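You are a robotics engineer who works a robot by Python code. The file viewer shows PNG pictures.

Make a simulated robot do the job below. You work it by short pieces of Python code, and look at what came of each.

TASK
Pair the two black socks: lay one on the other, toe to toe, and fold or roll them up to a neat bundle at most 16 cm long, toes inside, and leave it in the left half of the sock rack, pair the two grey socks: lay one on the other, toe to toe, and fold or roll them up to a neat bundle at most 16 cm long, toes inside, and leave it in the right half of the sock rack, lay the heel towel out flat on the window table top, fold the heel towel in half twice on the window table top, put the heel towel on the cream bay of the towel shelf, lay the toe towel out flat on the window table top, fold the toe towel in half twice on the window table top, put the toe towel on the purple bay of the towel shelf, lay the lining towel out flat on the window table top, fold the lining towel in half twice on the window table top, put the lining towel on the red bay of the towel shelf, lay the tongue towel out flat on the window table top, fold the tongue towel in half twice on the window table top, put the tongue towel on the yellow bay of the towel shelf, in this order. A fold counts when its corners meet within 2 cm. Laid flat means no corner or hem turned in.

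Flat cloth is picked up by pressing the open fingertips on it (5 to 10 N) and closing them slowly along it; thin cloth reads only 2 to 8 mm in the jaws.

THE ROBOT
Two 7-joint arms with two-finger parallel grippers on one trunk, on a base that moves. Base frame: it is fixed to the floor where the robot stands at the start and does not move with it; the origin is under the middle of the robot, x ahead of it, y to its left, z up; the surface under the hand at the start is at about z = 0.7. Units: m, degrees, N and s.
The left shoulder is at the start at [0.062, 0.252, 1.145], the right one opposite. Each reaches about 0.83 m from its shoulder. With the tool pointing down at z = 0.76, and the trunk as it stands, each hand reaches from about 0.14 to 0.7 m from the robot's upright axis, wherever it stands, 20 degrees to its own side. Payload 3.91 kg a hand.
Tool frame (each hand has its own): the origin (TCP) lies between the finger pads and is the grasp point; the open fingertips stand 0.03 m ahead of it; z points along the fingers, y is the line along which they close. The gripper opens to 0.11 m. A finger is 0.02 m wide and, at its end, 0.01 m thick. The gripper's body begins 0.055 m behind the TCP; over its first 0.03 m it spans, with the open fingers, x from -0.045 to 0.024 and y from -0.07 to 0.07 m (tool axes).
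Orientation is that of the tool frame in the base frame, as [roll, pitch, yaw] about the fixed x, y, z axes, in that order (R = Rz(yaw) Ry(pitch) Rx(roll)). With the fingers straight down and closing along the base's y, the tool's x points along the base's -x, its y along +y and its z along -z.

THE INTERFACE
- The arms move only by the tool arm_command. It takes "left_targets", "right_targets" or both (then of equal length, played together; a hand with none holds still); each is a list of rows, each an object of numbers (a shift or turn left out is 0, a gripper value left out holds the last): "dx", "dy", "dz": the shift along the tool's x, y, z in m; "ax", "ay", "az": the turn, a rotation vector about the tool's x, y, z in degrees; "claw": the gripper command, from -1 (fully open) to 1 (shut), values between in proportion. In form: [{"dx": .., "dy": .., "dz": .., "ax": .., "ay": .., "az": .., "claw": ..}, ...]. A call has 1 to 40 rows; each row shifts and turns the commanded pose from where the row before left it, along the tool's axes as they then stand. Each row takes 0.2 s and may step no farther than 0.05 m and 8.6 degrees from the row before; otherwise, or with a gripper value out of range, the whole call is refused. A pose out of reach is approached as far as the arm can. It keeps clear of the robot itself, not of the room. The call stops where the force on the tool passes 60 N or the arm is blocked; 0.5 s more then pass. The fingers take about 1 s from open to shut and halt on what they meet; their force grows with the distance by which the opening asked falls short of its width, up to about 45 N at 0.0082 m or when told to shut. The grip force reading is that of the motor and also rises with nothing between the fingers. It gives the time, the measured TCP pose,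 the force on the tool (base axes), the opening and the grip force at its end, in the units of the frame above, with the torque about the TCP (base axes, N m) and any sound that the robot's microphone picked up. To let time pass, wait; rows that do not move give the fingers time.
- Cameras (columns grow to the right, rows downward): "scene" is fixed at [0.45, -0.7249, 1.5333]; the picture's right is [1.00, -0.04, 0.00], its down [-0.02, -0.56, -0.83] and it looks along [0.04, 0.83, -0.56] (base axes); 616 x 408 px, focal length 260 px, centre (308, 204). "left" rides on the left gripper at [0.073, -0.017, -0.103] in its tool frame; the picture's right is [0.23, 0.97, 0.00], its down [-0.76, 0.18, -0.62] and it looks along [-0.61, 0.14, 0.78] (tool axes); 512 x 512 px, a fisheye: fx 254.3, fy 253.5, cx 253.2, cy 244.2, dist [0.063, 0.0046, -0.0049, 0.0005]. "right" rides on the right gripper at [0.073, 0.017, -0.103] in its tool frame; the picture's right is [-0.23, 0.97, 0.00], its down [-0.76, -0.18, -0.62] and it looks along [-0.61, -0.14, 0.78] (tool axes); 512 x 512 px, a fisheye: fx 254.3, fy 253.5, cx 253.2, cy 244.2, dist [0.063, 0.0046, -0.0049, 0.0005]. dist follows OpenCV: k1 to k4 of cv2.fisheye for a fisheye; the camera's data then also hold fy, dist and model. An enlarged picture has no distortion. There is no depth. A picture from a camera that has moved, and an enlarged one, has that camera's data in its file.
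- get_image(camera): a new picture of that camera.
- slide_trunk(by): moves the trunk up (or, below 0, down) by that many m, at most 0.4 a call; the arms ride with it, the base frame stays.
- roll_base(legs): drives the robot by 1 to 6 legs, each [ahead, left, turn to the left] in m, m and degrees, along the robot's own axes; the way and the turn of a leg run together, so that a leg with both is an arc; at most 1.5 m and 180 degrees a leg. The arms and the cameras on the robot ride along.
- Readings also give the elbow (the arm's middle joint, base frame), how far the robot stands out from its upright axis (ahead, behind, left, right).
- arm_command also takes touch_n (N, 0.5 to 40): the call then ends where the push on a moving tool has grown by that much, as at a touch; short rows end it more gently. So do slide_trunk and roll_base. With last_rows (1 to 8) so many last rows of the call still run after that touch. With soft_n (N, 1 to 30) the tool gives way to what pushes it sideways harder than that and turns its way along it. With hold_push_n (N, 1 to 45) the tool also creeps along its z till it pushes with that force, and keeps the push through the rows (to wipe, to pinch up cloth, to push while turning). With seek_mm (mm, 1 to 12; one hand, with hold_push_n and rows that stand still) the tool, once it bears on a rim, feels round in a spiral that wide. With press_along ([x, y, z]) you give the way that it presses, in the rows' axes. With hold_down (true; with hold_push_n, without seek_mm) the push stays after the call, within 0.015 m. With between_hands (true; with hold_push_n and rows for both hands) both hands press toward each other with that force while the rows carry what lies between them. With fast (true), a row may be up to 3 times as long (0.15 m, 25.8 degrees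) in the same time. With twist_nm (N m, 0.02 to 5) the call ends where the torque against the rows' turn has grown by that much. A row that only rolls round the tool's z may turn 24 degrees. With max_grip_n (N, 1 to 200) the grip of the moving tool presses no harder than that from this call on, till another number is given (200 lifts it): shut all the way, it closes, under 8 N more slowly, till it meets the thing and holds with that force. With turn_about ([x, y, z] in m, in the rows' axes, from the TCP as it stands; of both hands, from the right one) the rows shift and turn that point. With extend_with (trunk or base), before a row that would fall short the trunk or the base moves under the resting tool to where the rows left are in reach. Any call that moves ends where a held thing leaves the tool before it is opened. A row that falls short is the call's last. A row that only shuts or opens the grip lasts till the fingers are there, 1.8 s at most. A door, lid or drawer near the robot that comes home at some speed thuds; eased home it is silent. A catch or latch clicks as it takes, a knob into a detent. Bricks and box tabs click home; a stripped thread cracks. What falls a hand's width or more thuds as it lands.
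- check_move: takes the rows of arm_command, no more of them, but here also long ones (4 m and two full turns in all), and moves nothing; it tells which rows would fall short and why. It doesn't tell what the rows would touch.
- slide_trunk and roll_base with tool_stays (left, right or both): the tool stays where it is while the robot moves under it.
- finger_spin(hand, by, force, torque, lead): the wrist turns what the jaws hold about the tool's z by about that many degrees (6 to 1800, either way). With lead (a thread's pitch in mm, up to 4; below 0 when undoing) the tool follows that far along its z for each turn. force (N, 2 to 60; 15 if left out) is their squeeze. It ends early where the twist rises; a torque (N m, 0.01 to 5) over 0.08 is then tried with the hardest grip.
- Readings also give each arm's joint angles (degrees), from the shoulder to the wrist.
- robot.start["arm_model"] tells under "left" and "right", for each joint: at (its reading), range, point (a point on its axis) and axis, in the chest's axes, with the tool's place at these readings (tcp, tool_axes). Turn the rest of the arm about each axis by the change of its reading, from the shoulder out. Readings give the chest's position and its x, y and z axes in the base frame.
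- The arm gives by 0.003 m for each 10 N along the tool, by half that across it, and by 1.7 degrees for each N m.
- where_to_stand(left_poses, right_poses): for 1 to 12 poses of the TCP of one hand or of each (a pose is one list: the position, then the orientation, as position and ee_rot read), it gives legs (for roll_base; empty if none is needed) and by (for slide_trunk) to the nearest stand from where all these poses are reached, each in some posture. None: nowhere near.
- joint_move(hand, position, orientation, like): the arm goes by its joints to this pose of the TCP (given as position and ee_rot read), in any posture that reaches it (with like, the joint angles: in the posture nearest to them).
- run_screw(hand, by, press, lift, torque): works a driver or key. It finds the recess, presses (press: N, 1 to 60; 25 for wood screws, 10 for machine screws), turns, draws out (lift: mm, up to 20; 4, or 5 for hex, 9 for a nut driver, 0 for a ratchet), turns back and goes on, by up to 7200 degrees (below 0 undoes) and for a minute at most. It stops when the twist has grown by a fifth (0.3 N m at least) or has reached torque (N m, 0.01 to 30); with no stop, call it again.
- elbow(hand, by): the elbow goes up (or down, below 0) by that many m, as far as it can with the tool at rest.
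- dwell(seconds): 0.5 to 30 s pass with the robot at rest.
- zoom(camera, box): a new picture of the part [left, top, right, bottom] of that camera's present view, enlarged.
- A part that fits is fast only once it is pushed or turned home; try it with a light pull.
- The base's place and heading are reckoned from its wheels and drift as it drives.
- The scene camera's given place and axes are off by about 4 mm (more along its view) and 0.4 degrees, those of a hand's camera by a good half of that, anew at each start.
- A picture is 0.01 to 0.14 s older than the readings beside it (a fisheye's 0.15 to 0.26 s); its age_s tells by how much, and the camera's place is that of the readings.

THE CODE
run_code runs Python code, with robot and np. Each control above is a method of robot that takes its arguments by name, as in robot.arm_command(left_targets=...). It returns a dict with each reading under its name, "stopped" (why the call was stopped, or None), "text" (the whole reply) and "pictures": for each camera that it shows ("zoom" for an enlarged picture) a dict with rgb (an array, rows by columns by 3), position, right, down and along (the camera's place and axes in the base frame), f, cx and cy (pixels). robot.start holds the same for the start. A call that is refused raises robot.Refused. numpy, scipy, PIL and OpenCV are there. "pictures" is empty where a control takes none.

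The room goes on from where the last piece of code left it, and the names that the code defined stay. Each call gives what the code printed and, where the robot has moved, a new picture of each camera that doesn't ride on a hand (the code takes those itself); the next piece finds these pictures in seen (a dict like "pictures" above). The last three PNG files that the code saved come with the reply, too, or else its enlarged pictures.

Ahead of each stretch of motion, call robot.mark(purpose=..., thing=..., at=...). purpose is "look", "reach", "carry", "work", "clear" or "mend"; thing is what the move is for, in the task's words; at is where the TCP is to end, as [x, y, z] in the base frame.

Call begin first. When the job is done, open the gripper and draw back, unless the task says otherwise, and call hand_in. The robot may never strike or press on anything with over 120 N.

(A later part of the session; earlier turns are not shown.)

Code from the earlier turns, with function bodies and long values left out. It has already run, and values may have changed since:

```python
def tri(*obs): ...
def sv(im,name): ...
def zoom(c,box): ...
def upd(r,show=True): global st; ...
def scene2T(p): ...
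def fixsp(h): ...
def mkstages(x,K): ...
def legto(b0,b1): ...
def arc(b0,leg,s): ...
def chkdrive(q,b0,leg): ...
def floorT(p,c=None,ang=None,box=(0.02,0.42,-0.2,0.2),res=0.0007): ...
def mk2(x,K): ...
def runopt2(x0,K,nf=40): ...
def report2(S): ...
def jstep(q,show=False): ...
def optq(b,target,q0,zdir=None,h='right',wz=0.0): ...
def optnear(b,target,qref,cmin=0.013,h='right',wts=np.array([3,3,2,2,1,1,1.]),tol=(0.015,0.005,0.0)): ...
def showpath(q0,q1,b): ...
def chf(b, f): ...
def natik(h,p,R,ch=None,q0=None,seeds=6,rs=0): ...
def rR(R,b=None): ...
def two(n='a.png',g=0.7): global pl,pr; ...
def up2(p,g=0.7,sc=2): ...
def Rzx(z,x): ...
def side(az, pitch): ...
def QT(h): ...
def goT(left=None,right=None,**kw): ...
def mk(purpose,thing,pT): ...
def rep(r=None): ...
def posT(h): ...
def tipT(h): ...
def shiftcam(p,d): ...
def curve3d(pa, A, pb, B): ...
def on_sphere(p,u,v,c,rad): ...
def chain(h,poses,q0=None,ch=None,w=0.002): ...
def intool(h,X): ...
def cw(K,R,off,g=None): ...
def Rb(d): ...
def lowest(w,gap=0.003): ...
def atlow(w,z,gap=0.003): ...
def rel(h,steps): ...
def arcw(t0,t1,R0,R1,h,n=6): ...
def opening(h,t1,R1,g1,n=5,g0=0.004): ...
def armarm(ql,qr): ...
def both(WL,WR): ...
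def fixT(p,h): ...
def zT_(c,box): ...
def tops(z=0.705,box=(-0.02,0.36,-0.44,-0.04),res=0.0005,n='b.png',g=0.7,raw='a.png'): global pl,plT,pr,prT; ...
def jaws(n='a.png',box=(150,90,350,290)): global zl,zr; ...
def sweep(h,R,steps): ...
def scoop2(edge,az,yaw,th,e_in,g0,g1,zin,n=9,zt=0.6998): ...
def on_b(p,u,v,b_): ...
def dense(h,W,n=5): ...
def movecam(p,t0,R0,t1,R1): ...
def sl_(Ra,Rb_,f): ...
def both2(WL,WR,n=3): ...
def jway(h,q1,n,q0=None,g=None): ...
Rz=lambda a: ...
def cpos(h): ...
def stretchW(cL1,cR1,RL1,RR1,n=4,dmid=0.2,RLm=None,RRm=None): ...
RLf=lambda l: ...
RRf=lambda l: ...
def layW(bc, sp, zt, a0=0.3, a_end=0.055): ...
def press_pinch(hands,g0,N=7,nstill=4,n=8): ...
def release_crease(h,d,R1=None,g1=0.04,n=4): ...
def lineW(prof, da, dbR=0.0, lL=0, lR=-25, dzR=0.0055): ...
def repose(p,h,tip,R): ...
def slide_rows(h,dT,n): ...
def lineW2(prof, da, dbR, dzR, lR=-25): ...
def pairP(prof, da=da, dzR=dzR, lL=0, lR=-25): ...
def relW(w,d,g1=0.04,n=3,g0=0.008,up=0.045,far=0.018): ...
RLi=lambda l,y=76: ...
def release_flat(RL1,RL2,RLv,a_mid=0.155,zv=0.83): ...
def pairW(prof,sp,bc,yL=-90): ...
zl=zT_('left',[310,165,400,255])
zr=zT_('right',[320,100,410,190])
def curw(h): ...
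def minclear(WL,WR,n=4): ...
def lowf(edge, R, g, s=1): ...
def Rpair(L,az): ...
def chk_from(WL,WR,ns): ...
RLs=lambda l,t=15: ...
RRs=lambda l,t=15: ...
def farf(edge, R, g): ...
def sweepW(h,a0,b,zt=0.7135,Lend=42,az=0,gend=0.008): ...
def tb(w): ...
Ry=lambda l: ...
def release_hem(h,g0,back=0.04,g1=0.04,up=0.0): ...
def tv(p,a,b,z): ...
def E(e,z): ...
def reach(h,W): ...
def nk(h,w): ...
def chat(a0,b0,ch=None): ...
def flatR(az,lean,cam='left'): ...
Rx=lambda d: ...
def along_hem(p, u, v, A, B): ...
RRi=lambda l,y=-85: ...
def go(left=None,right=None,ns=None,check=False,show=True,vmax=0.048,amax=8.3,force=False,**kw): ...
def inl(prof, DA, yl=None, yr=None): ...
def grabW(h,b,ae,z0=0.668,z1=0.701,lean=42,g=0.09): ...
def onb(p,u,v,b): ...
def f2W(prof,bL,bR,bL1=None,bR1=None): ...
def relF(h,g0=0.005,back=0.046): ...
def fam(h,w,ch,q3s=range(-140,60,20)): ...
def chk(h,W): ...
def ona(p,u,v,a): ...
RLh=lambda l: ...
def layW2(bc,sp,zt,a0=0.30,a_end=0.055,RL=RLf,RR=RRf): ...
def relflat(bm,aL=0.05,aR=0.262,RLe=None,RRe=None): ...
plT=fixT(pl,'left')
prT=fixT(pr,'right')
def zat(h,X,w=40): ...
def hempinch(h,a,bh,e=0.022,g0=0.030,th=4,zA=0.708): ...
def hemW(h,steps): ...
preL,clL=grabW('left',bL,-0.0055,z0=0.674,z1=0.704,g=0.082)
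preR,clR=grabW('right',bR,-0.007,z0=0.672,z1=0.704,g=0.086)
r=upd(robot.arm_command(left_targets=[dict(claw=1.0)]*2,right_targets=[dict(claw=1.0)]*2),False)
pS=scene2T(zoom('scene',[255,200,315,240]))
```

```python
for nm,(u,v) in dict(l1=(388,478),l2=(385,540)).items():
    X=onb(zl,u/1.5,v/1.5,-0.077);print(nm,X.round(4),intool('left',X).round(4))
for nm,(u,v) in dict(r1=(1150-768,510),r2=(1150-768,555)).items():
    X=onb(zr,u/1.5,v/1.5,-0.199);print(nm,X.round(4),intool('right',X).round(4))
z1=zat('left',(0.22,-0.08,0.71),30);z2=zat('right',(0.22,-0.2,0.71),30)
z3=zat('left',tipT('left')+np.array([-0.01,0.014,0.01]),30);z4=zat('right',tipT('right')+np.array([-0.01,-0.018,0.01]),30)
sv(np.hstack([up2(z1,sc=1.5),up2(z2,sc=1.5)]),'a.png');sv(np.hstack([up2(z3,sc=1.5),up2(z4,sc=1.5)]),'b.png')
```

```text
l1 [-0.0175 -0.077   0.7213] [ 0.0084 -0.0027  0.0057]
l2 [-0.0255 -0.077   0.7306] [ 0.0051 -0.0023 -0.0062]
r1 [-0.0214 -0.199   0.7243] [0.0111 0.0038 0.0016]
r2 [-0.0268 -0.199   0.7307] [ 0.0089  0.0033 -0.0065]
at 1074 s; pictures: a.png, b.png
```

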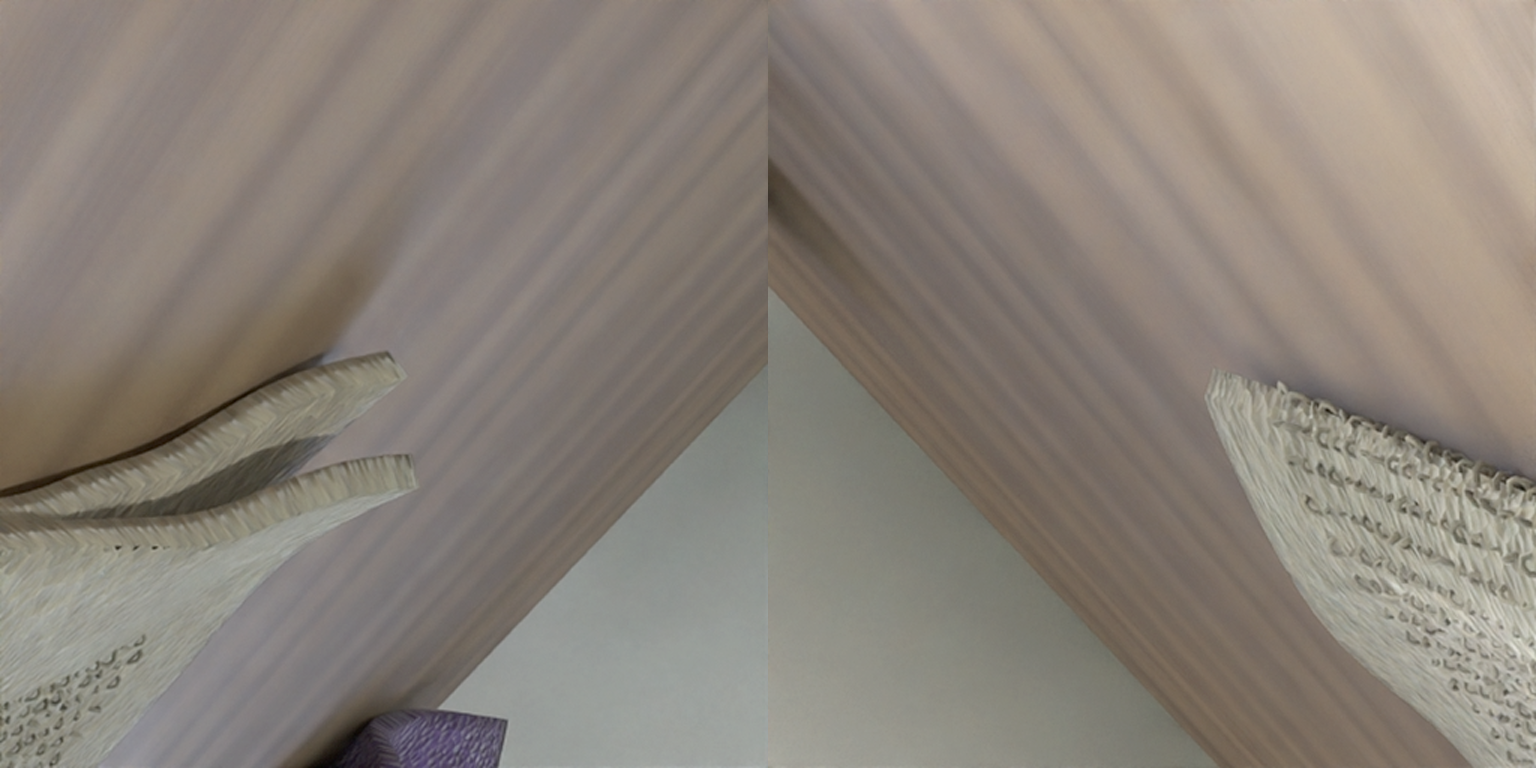

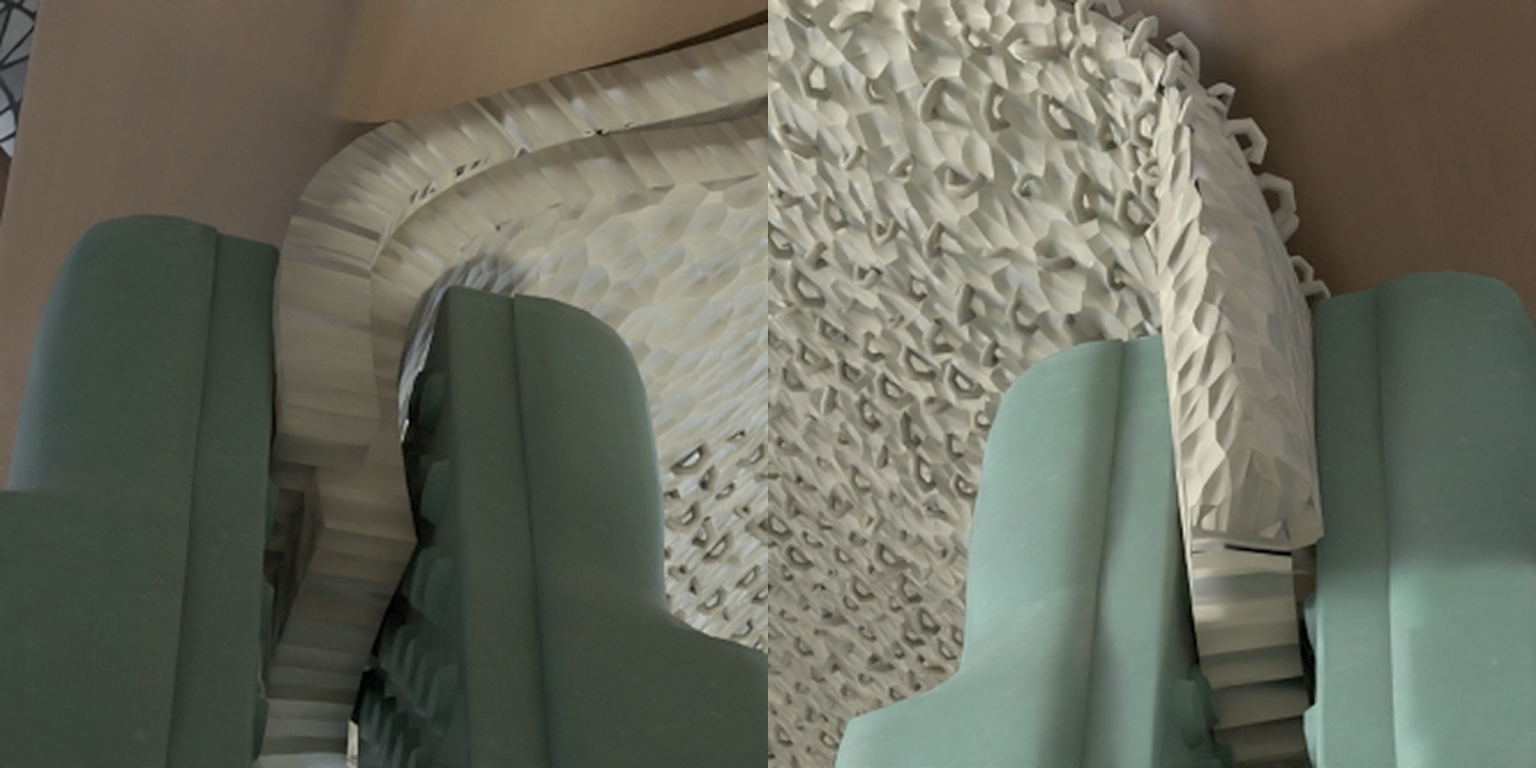

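```python
z5=zat('right',(0.22,-0.08,0.72),30)
sv(np.hstack([up2(z1,sc=1.5),up2(z5,sc=1.5)]),'a.png')
for nm,(u,v) in dict(bot=(396,362),top=(413,470)).items():
    print(nm,[onb(z1,u/1.5,v/1.5,b).round(4) for b in(-0.074,-0.078,-0.082)])
print([onb(z2,(1212-768)/1.5,385/1.5,b).round(4) for b in(-0.199,-0.203,-0.207)])
```

```text
bot [array([ 0.2272, -0.074 ,  0.708 ]), array([ 0.2417, -0.078 ,  0.7047]), array([ 0.2561, -0.082 ,  0.7015])]
top [array([ 0.1993, -0.074 ,  0.7236]), array([ 0.2125, -0.078 ,  0.7211]), array([ 0.2257, -0.082 ,  0.7186])]
[array([ 0.2357, -0.199 ,  0.702 ]), array([ 0.2207, -0.203 ,  0.7052]), array([ 0.2058, -0.207 ,  0.7084])]
at 1074 s; pictures: a.png
```

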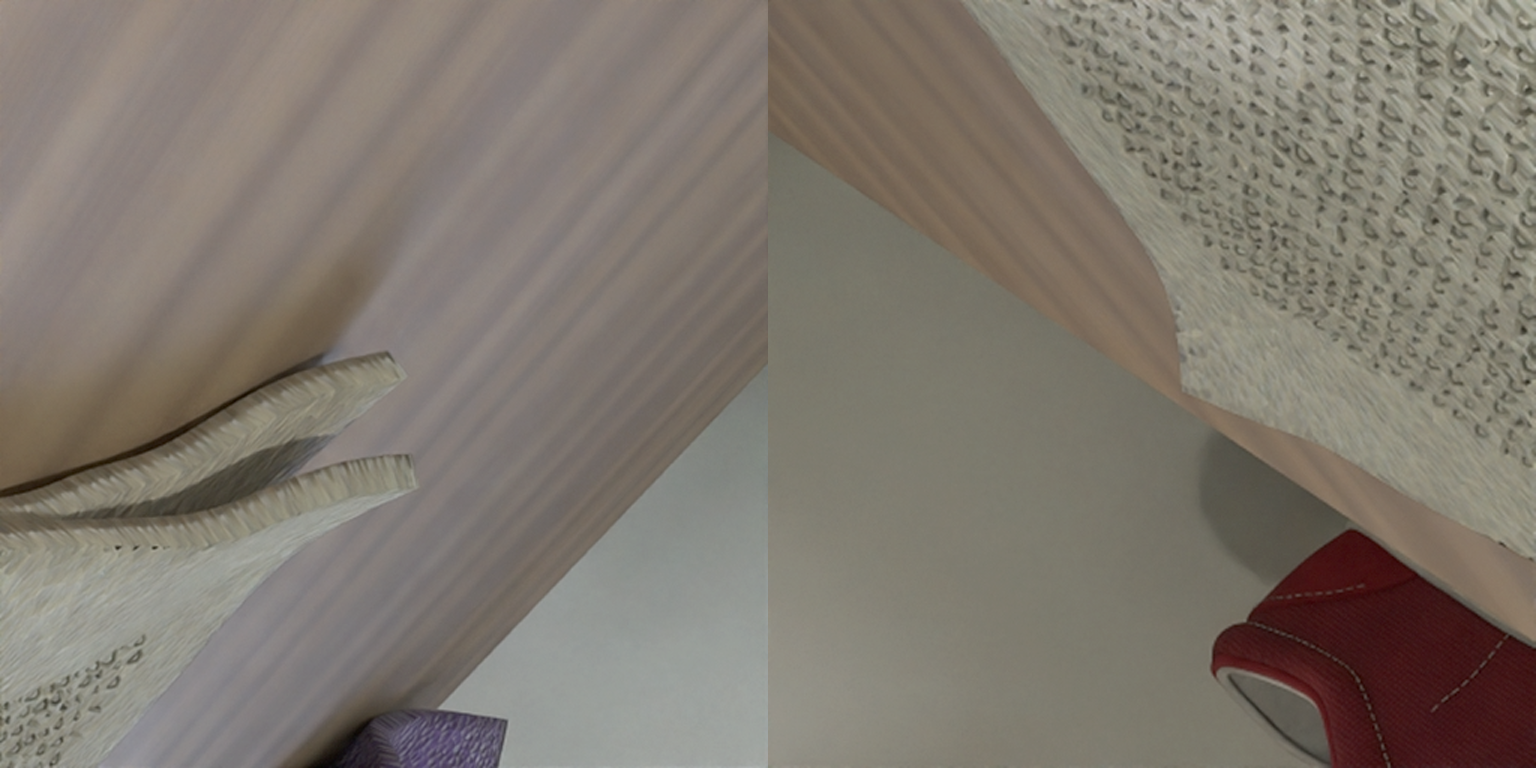

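```python
rep()
print(tri((z1,413/1.5,478/1.5),(z5,(1182-768)/1.5,392/1.5)))
prof=[(-0.006,0.728,35),(0.014,0.762,22),(0.050,0.790,8),(0.094,0.802,-6),(0.132,0.790,-19),(0.161,0.768,-30),(0.177,0.748,-36)]
WL,WR=f2W(prof,-0.091,-0.181,-0.091,-0.182)
goT(WL,WR,ns=[2]*7,check=True)
```

```text
t 1074.0 stop None
  left tip [-0.001 -0.091  0.707] gap 0.007 F [0.3, 0.1, 3.3] q [78.5, 19.6, -129.4, 133.0, -14.3, -100.0, 33.4] (0.037, 'finger/top')
  right tip [-0.002 -0.181  0.709] gap 0.0048 F [0.7, -0.7, 3.2] q [68.9, 27.0, -120.1, 133.4, -21.4, -94.8, 20.6] (0.038, 'finger/top')
(array([ 0.2206, -0.0811,  0.7199]), [0.0003, 0.0003])
[2, 2, 2, 2, 2, 2, 2] every row is in reach
at 1074 s; pictures: scene
```

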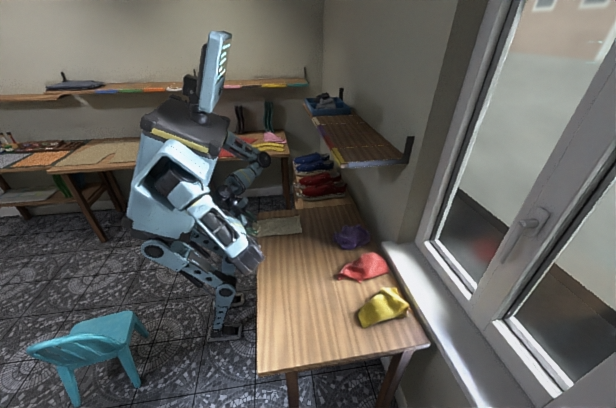

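```python
mk('work','heel towel',WL[-1][0])
r=goT(WL,WR,ns=[2]*7,show=False);rep(r)
tops(0.707,(0.0,0.30,-0.30,0.02),0.00042)
```

```text
t 1078.4 stop None
  left tip [ 0.176 -0.09   0.746] gap 0.0046 F [0.7, -0.2, -0.5] q [94.0, 18.1, -89.6, 68.8, 109.5, -86.0, -37.3] (0.055, 'finger/top')
  right tip [ 0.178 -0.181  0.744] gap 0.0048 F [0.0, 0.6, 0.1] q [87.7, 15.1, -78.0, 65.9, 99.2, -93.9, -37.8] (0.052, 'finger/top')
at 1078 s; pictures: scene, b.png, a.png
```

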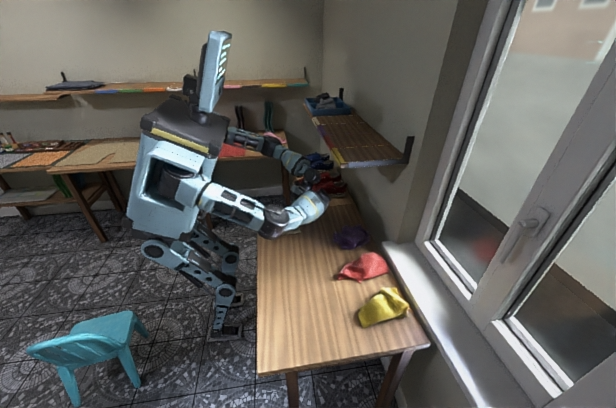

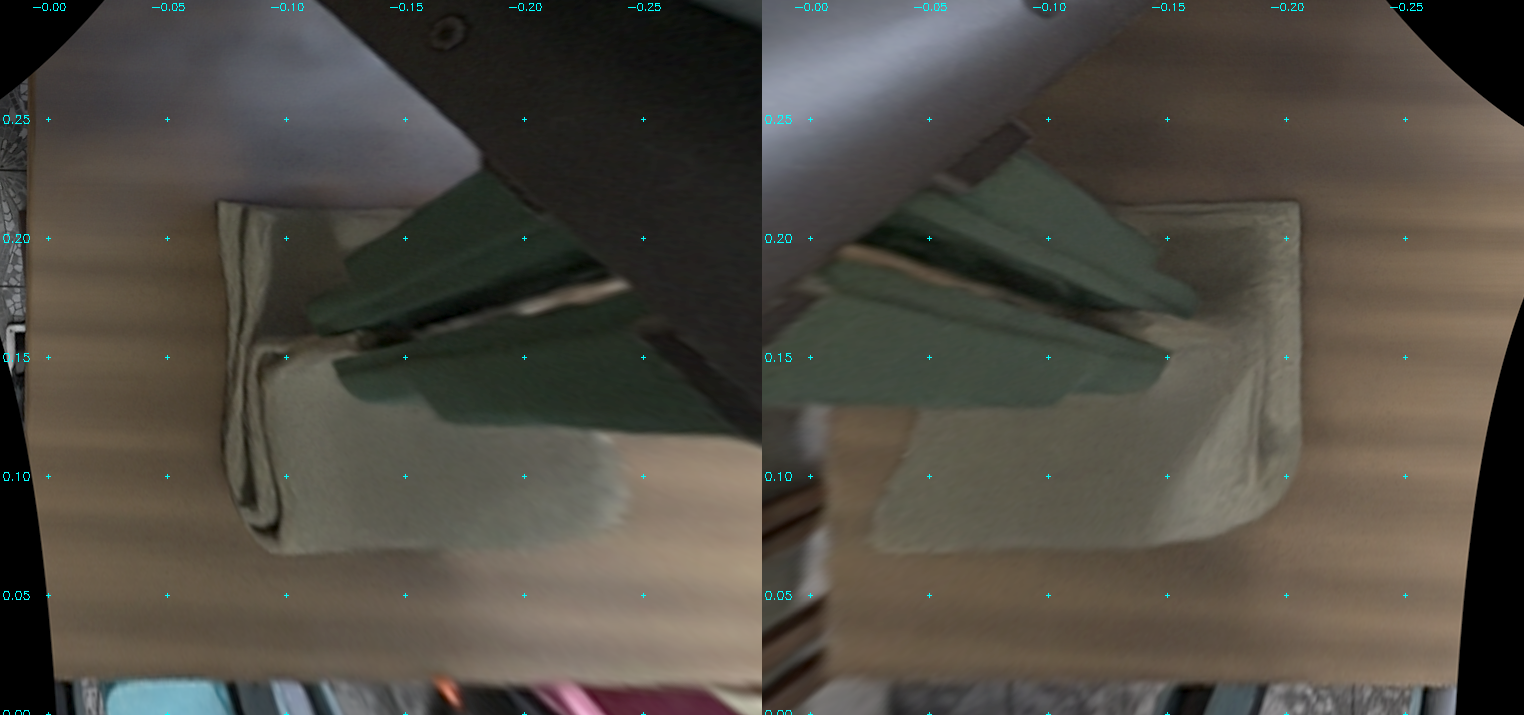

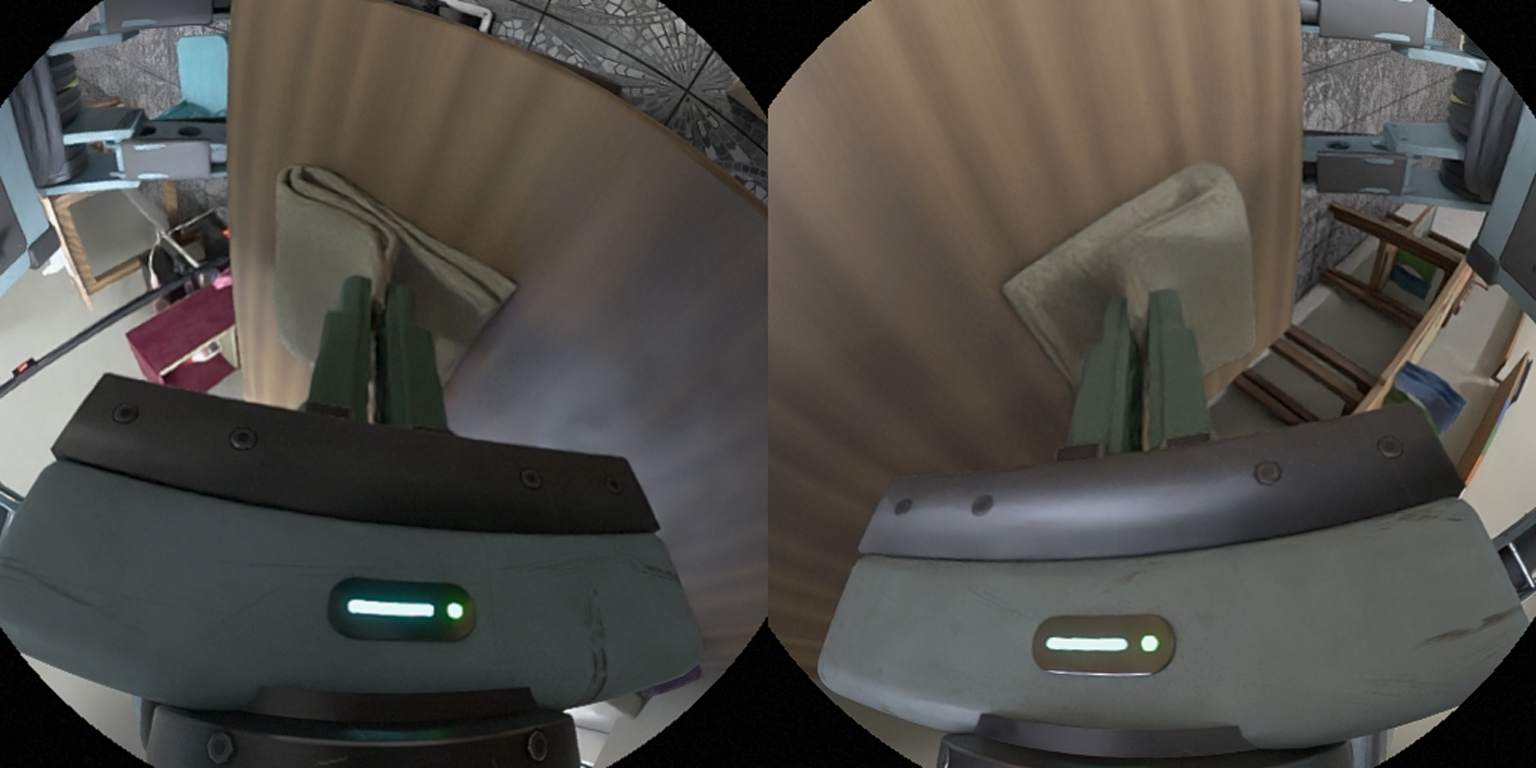

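```python
z1=zat('left',(0.205,-0.08,0.72),45);z2=zat('right',(0.205,-0.2,0.72),45)
sv(np.hstack([up2(z1,sc=1.5),up2(z2,sc=1.5)]),'a.png')
jaws('b.png',(190,130,310,250))
print(plT['position'],prT['position'])
```

```text
[0.22919821 0.01476836 0.84389988] [ 0.22518674 -0.28668505  0.84252775]
at 1078 s; pictures: a.png, b.png
```

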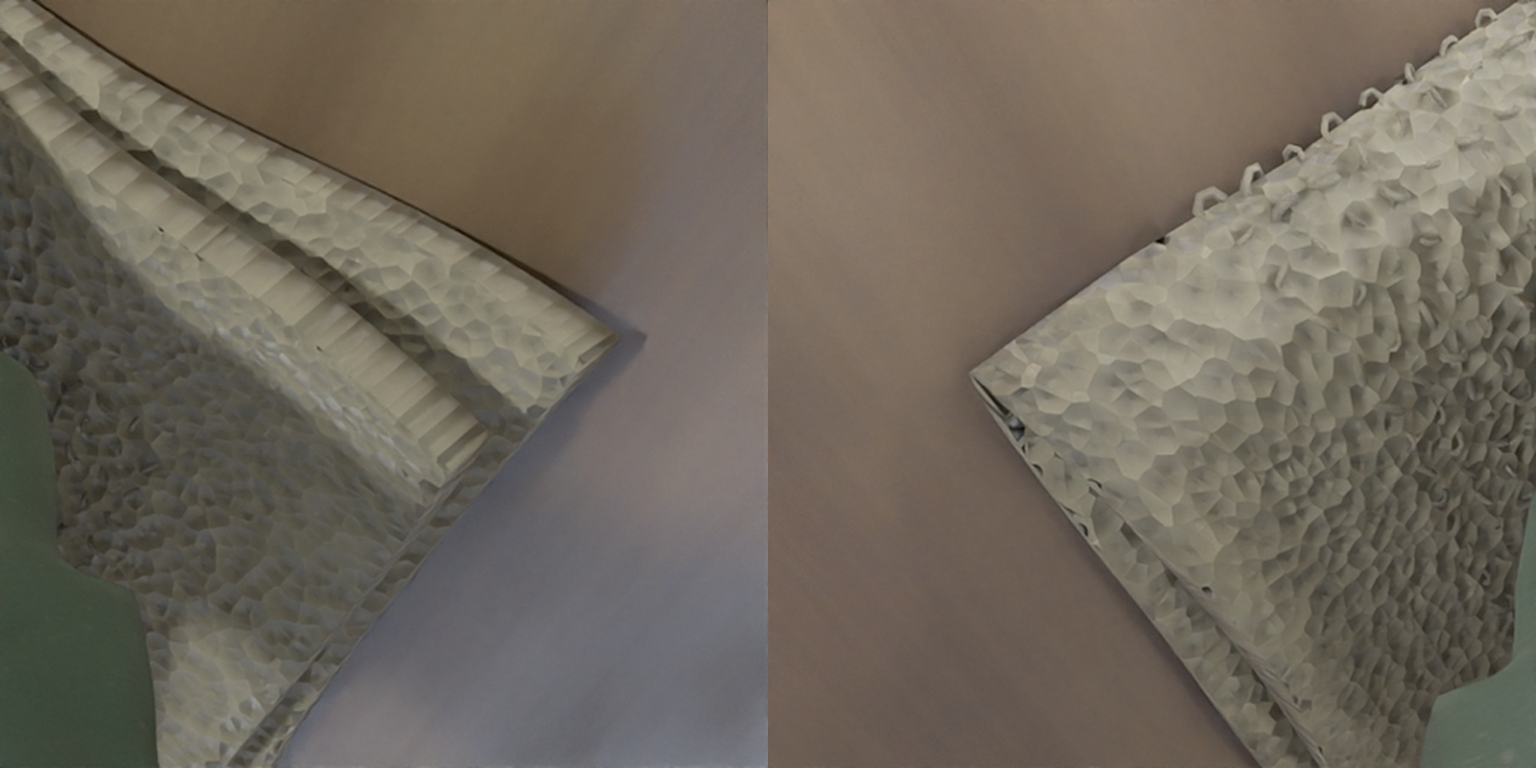

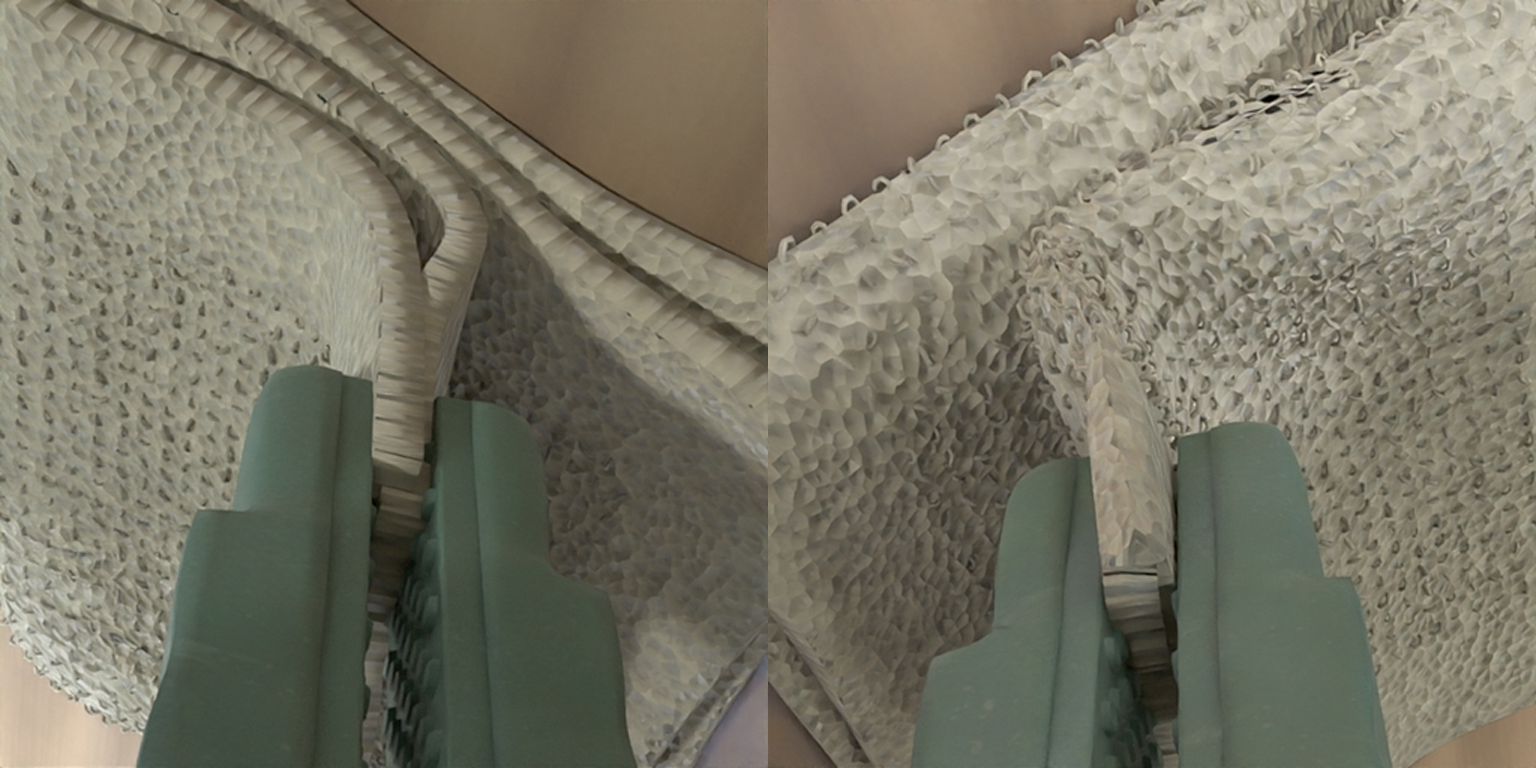

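```python
WL,WR=f2W([(0.186,0.734,-40),(0.190,0.724,-42)],-0.0905,-0.182)
mk('work','heel towel',WL[-1][0])
r=goT(WL,WR,ns=[1,1],show=False);rep(r)
tops(0.707,(0.0,0.30,-0.30,0.02),0.00042)
```

```text
t 1079.3 stop None
  left tip [ 0.191 -0.092  0.725] gap 0.0046 F [0.1, -1.2, 0.7] q [91.9, 10.5, -89.3, 51.0, 111.8, -92.5, -46.0] (0.029, 'finger/top')
  right tip [ 0.189 -0.181  0.725] gap 0.0048 F [0.2, 0.3, 0.4] q [87.5, 8.3, -78.0, 49.1, 101.1, -98.5, -46.1] (0.03, 'finger/top')
at 1079 s; pictures: scene, b.png, a.png
```

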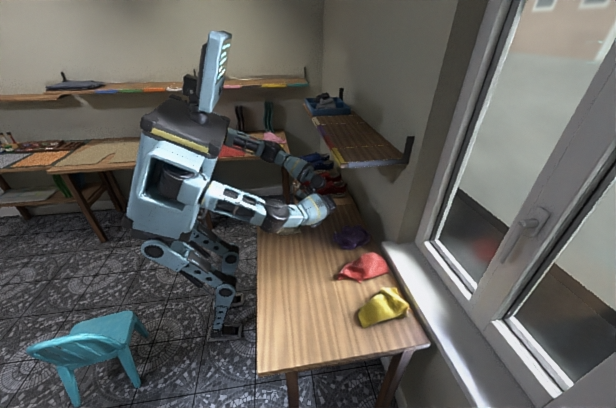

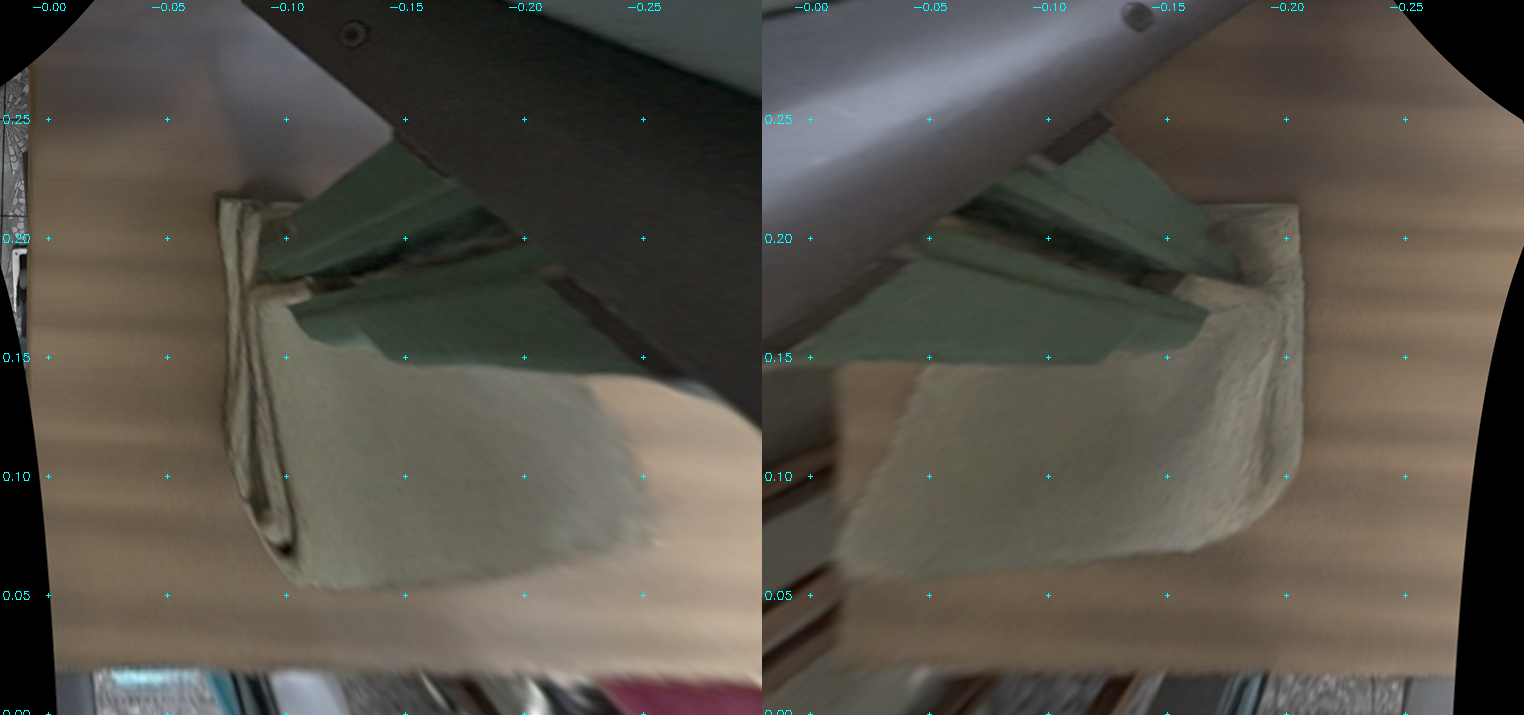

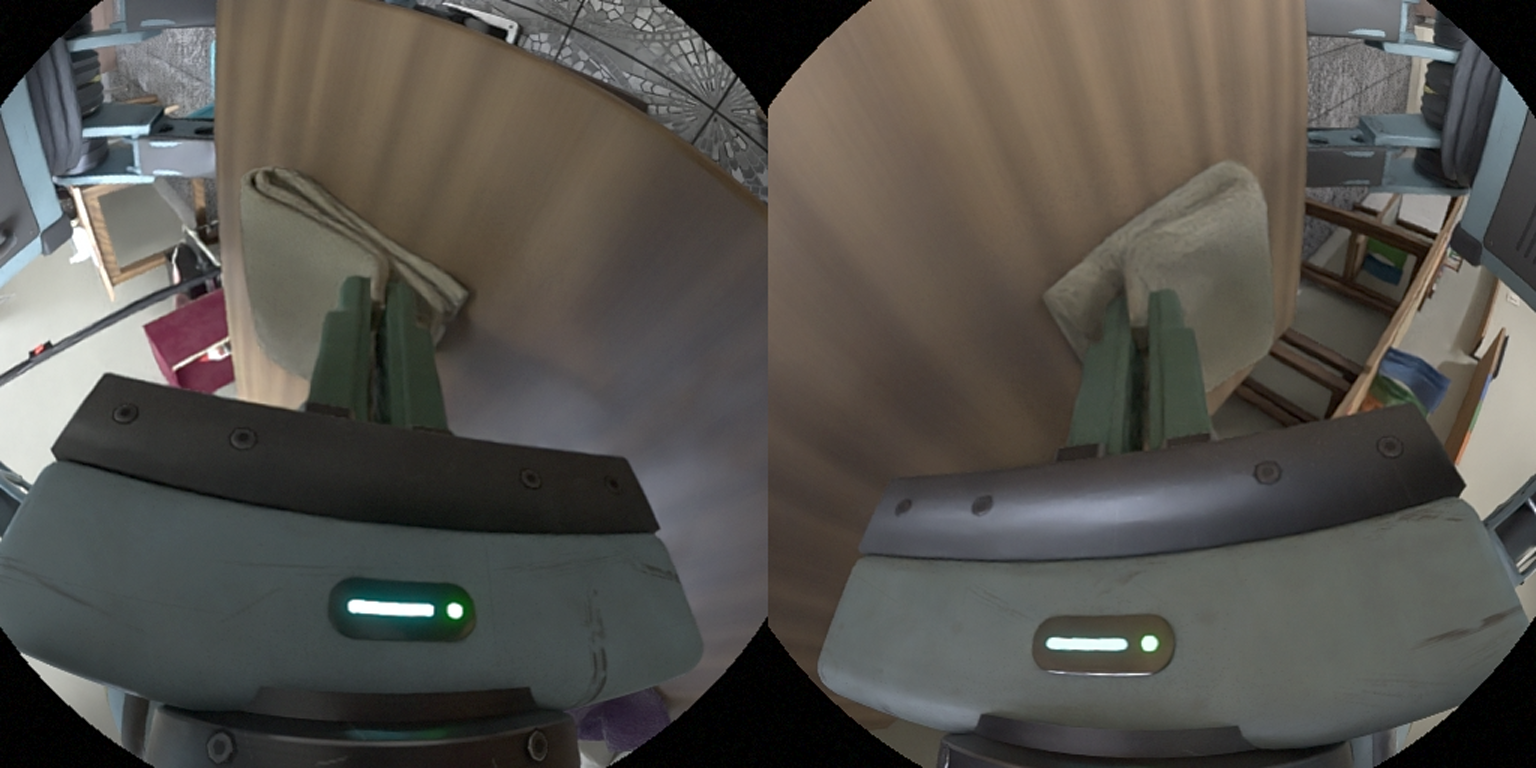

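```python
WL=relF('left');WR=relF('right')
mk('clear','heel towel',WL[-1][0])
r=goT(WL,WR,ns=[1,1,1,1,2],show=False);rep(r)
tops(0.712,(0.0,0.30,-0.30,0.02),0.00042)
z1=zat('left',(0.21,-0.08,0.72),45);z2=zat('right',(0.21,-0.08,0.72),30)
sv(np.hstack([up2(z1,sc=1.5),up2(z2,sc=1.5)]),'c.png')
```

```text
t 1081.1 stop None
  left tip [ 0.223 -0.09   0.77 ] gap 0.0404 F [-0.1, -0.2, -0.3] q [99.5, 20.2, -90.5, 74.8, 102.2, -79.4, -35.3] (0.074, 'fore/shelf')
  right tip [ 0.224 -0.181  0.771] gap 0.0403 F [-1.5, 0.4, 0.0] q [93.0, 17.6, -79.1, 72.0, 93.9, -87.6, -36.7] (0.078, 'fore/shelf')
at 1081 s; pictures: scene, b.png, a.png, c.png
```

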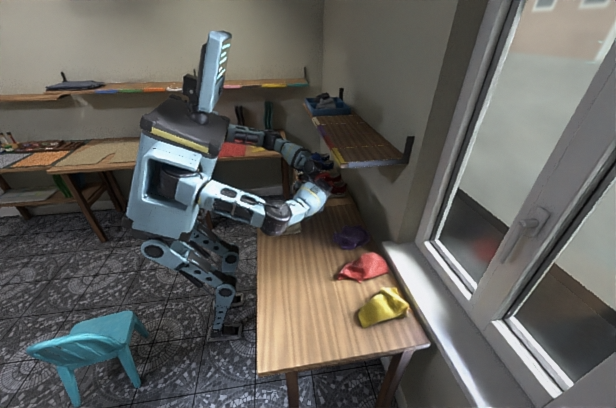

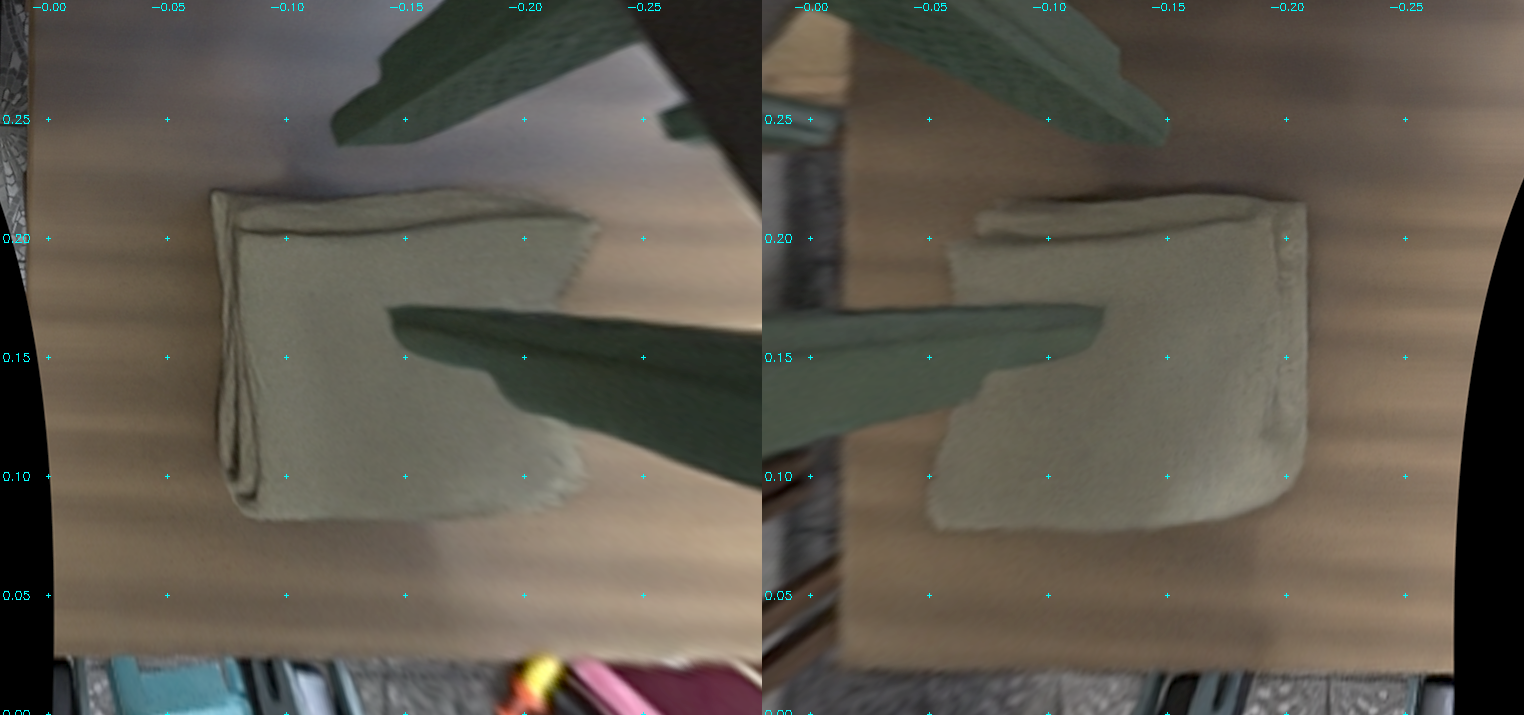

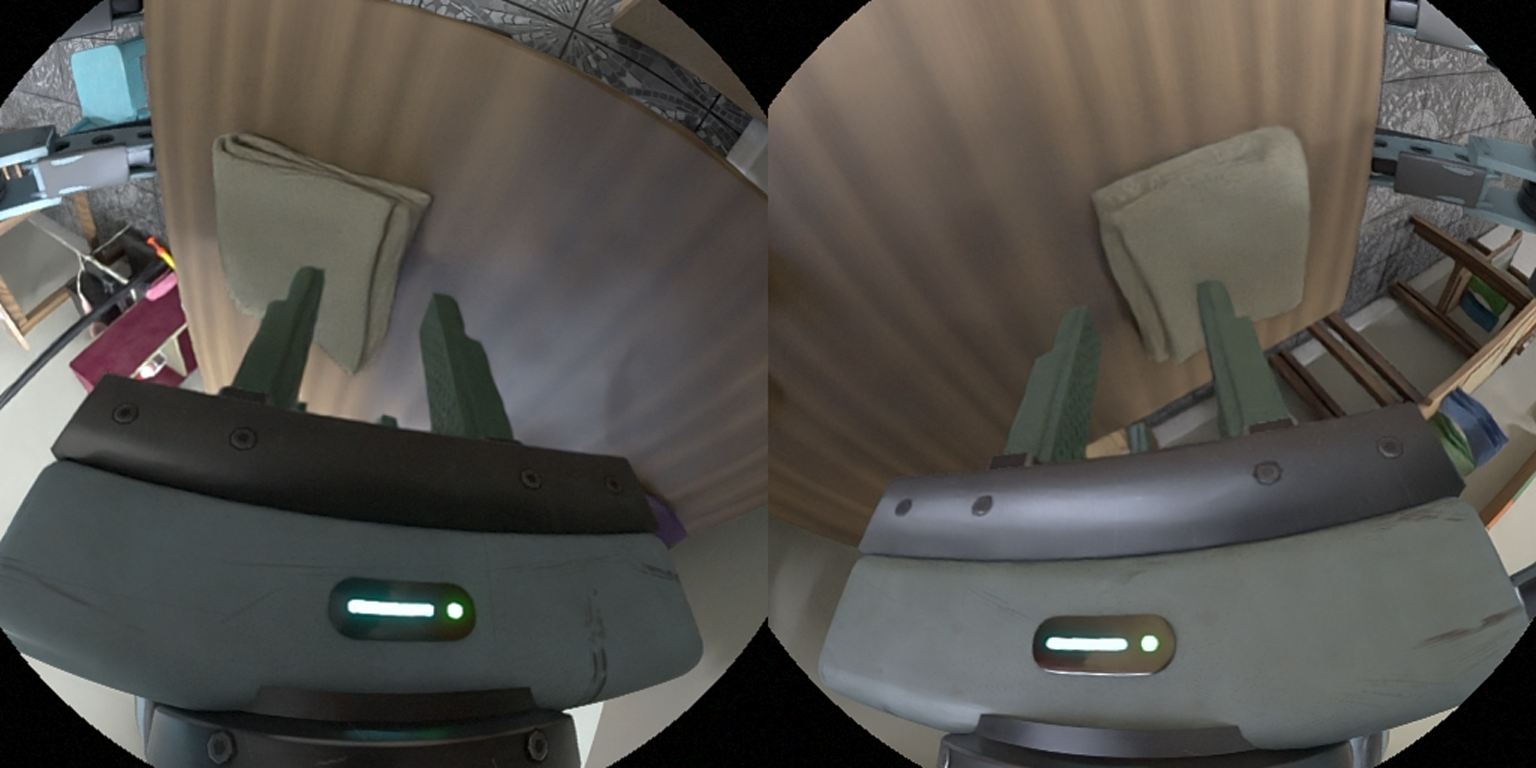

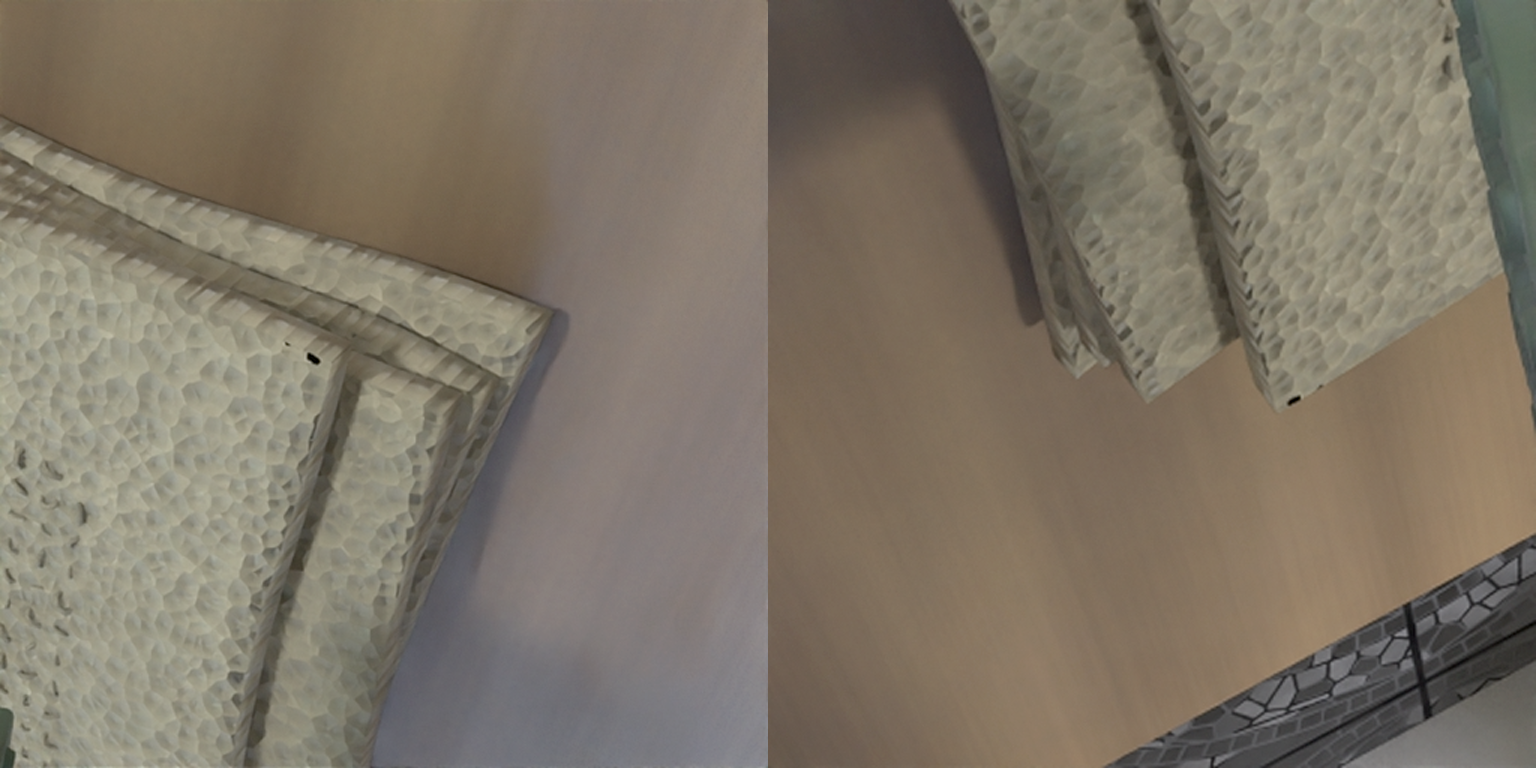

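```python
def corners(z1,z2,pairs,sc=1.5,off=768):
    C=[]
    for (u,v),(u2,v2) in pairs:
        X,e=tri((z1,u/sc,v/sc),(z2,(u2-off)/sc,v2/sc));C.append(X);print(X,e)
    C=np.array(C)
    print('planar',np.round(np.linalg.norm(C[:,None,:2]-C[None,:,:2],axis=-1),3));print('3d',np.round(np.linalg.norm(C[:,None]-C[None],axis=-1),3))
    return C
CC=corners(z1,z2,[((547,320),(1078,376)),((490,385),(1105,364)),((452,402),(1150,401)),((337,354),(1281,410))])
```

```text
[ 0.2172 -0.0714  0.7074] [0.0025, 0.0025]
[ 0.2151 -0.077   0.7121] [0.0023, 0.0023]
[ 0.2134 -0.0768  0.7182] [0.0022, 0.0022]
[ 0.2031 -0.0742  0.7241] [0.0021, 0.0021]
planar [[0.    0.006 0.007 0.014]
 [0.006 0.    0.002 0.012]
 [0.007 0.002 0.    0.011]
 [0.014 0.012 0.011 0.   ]]
3d [[0.    0.008 0.013 0.022]
 [0.008 0.    0.006 0.017]
 [0.013 0.006 0.    0.012]
 [0.022 0.017 0.012 0.   ]]
at 1081 s; pictures: none, as the robot has not moved
```

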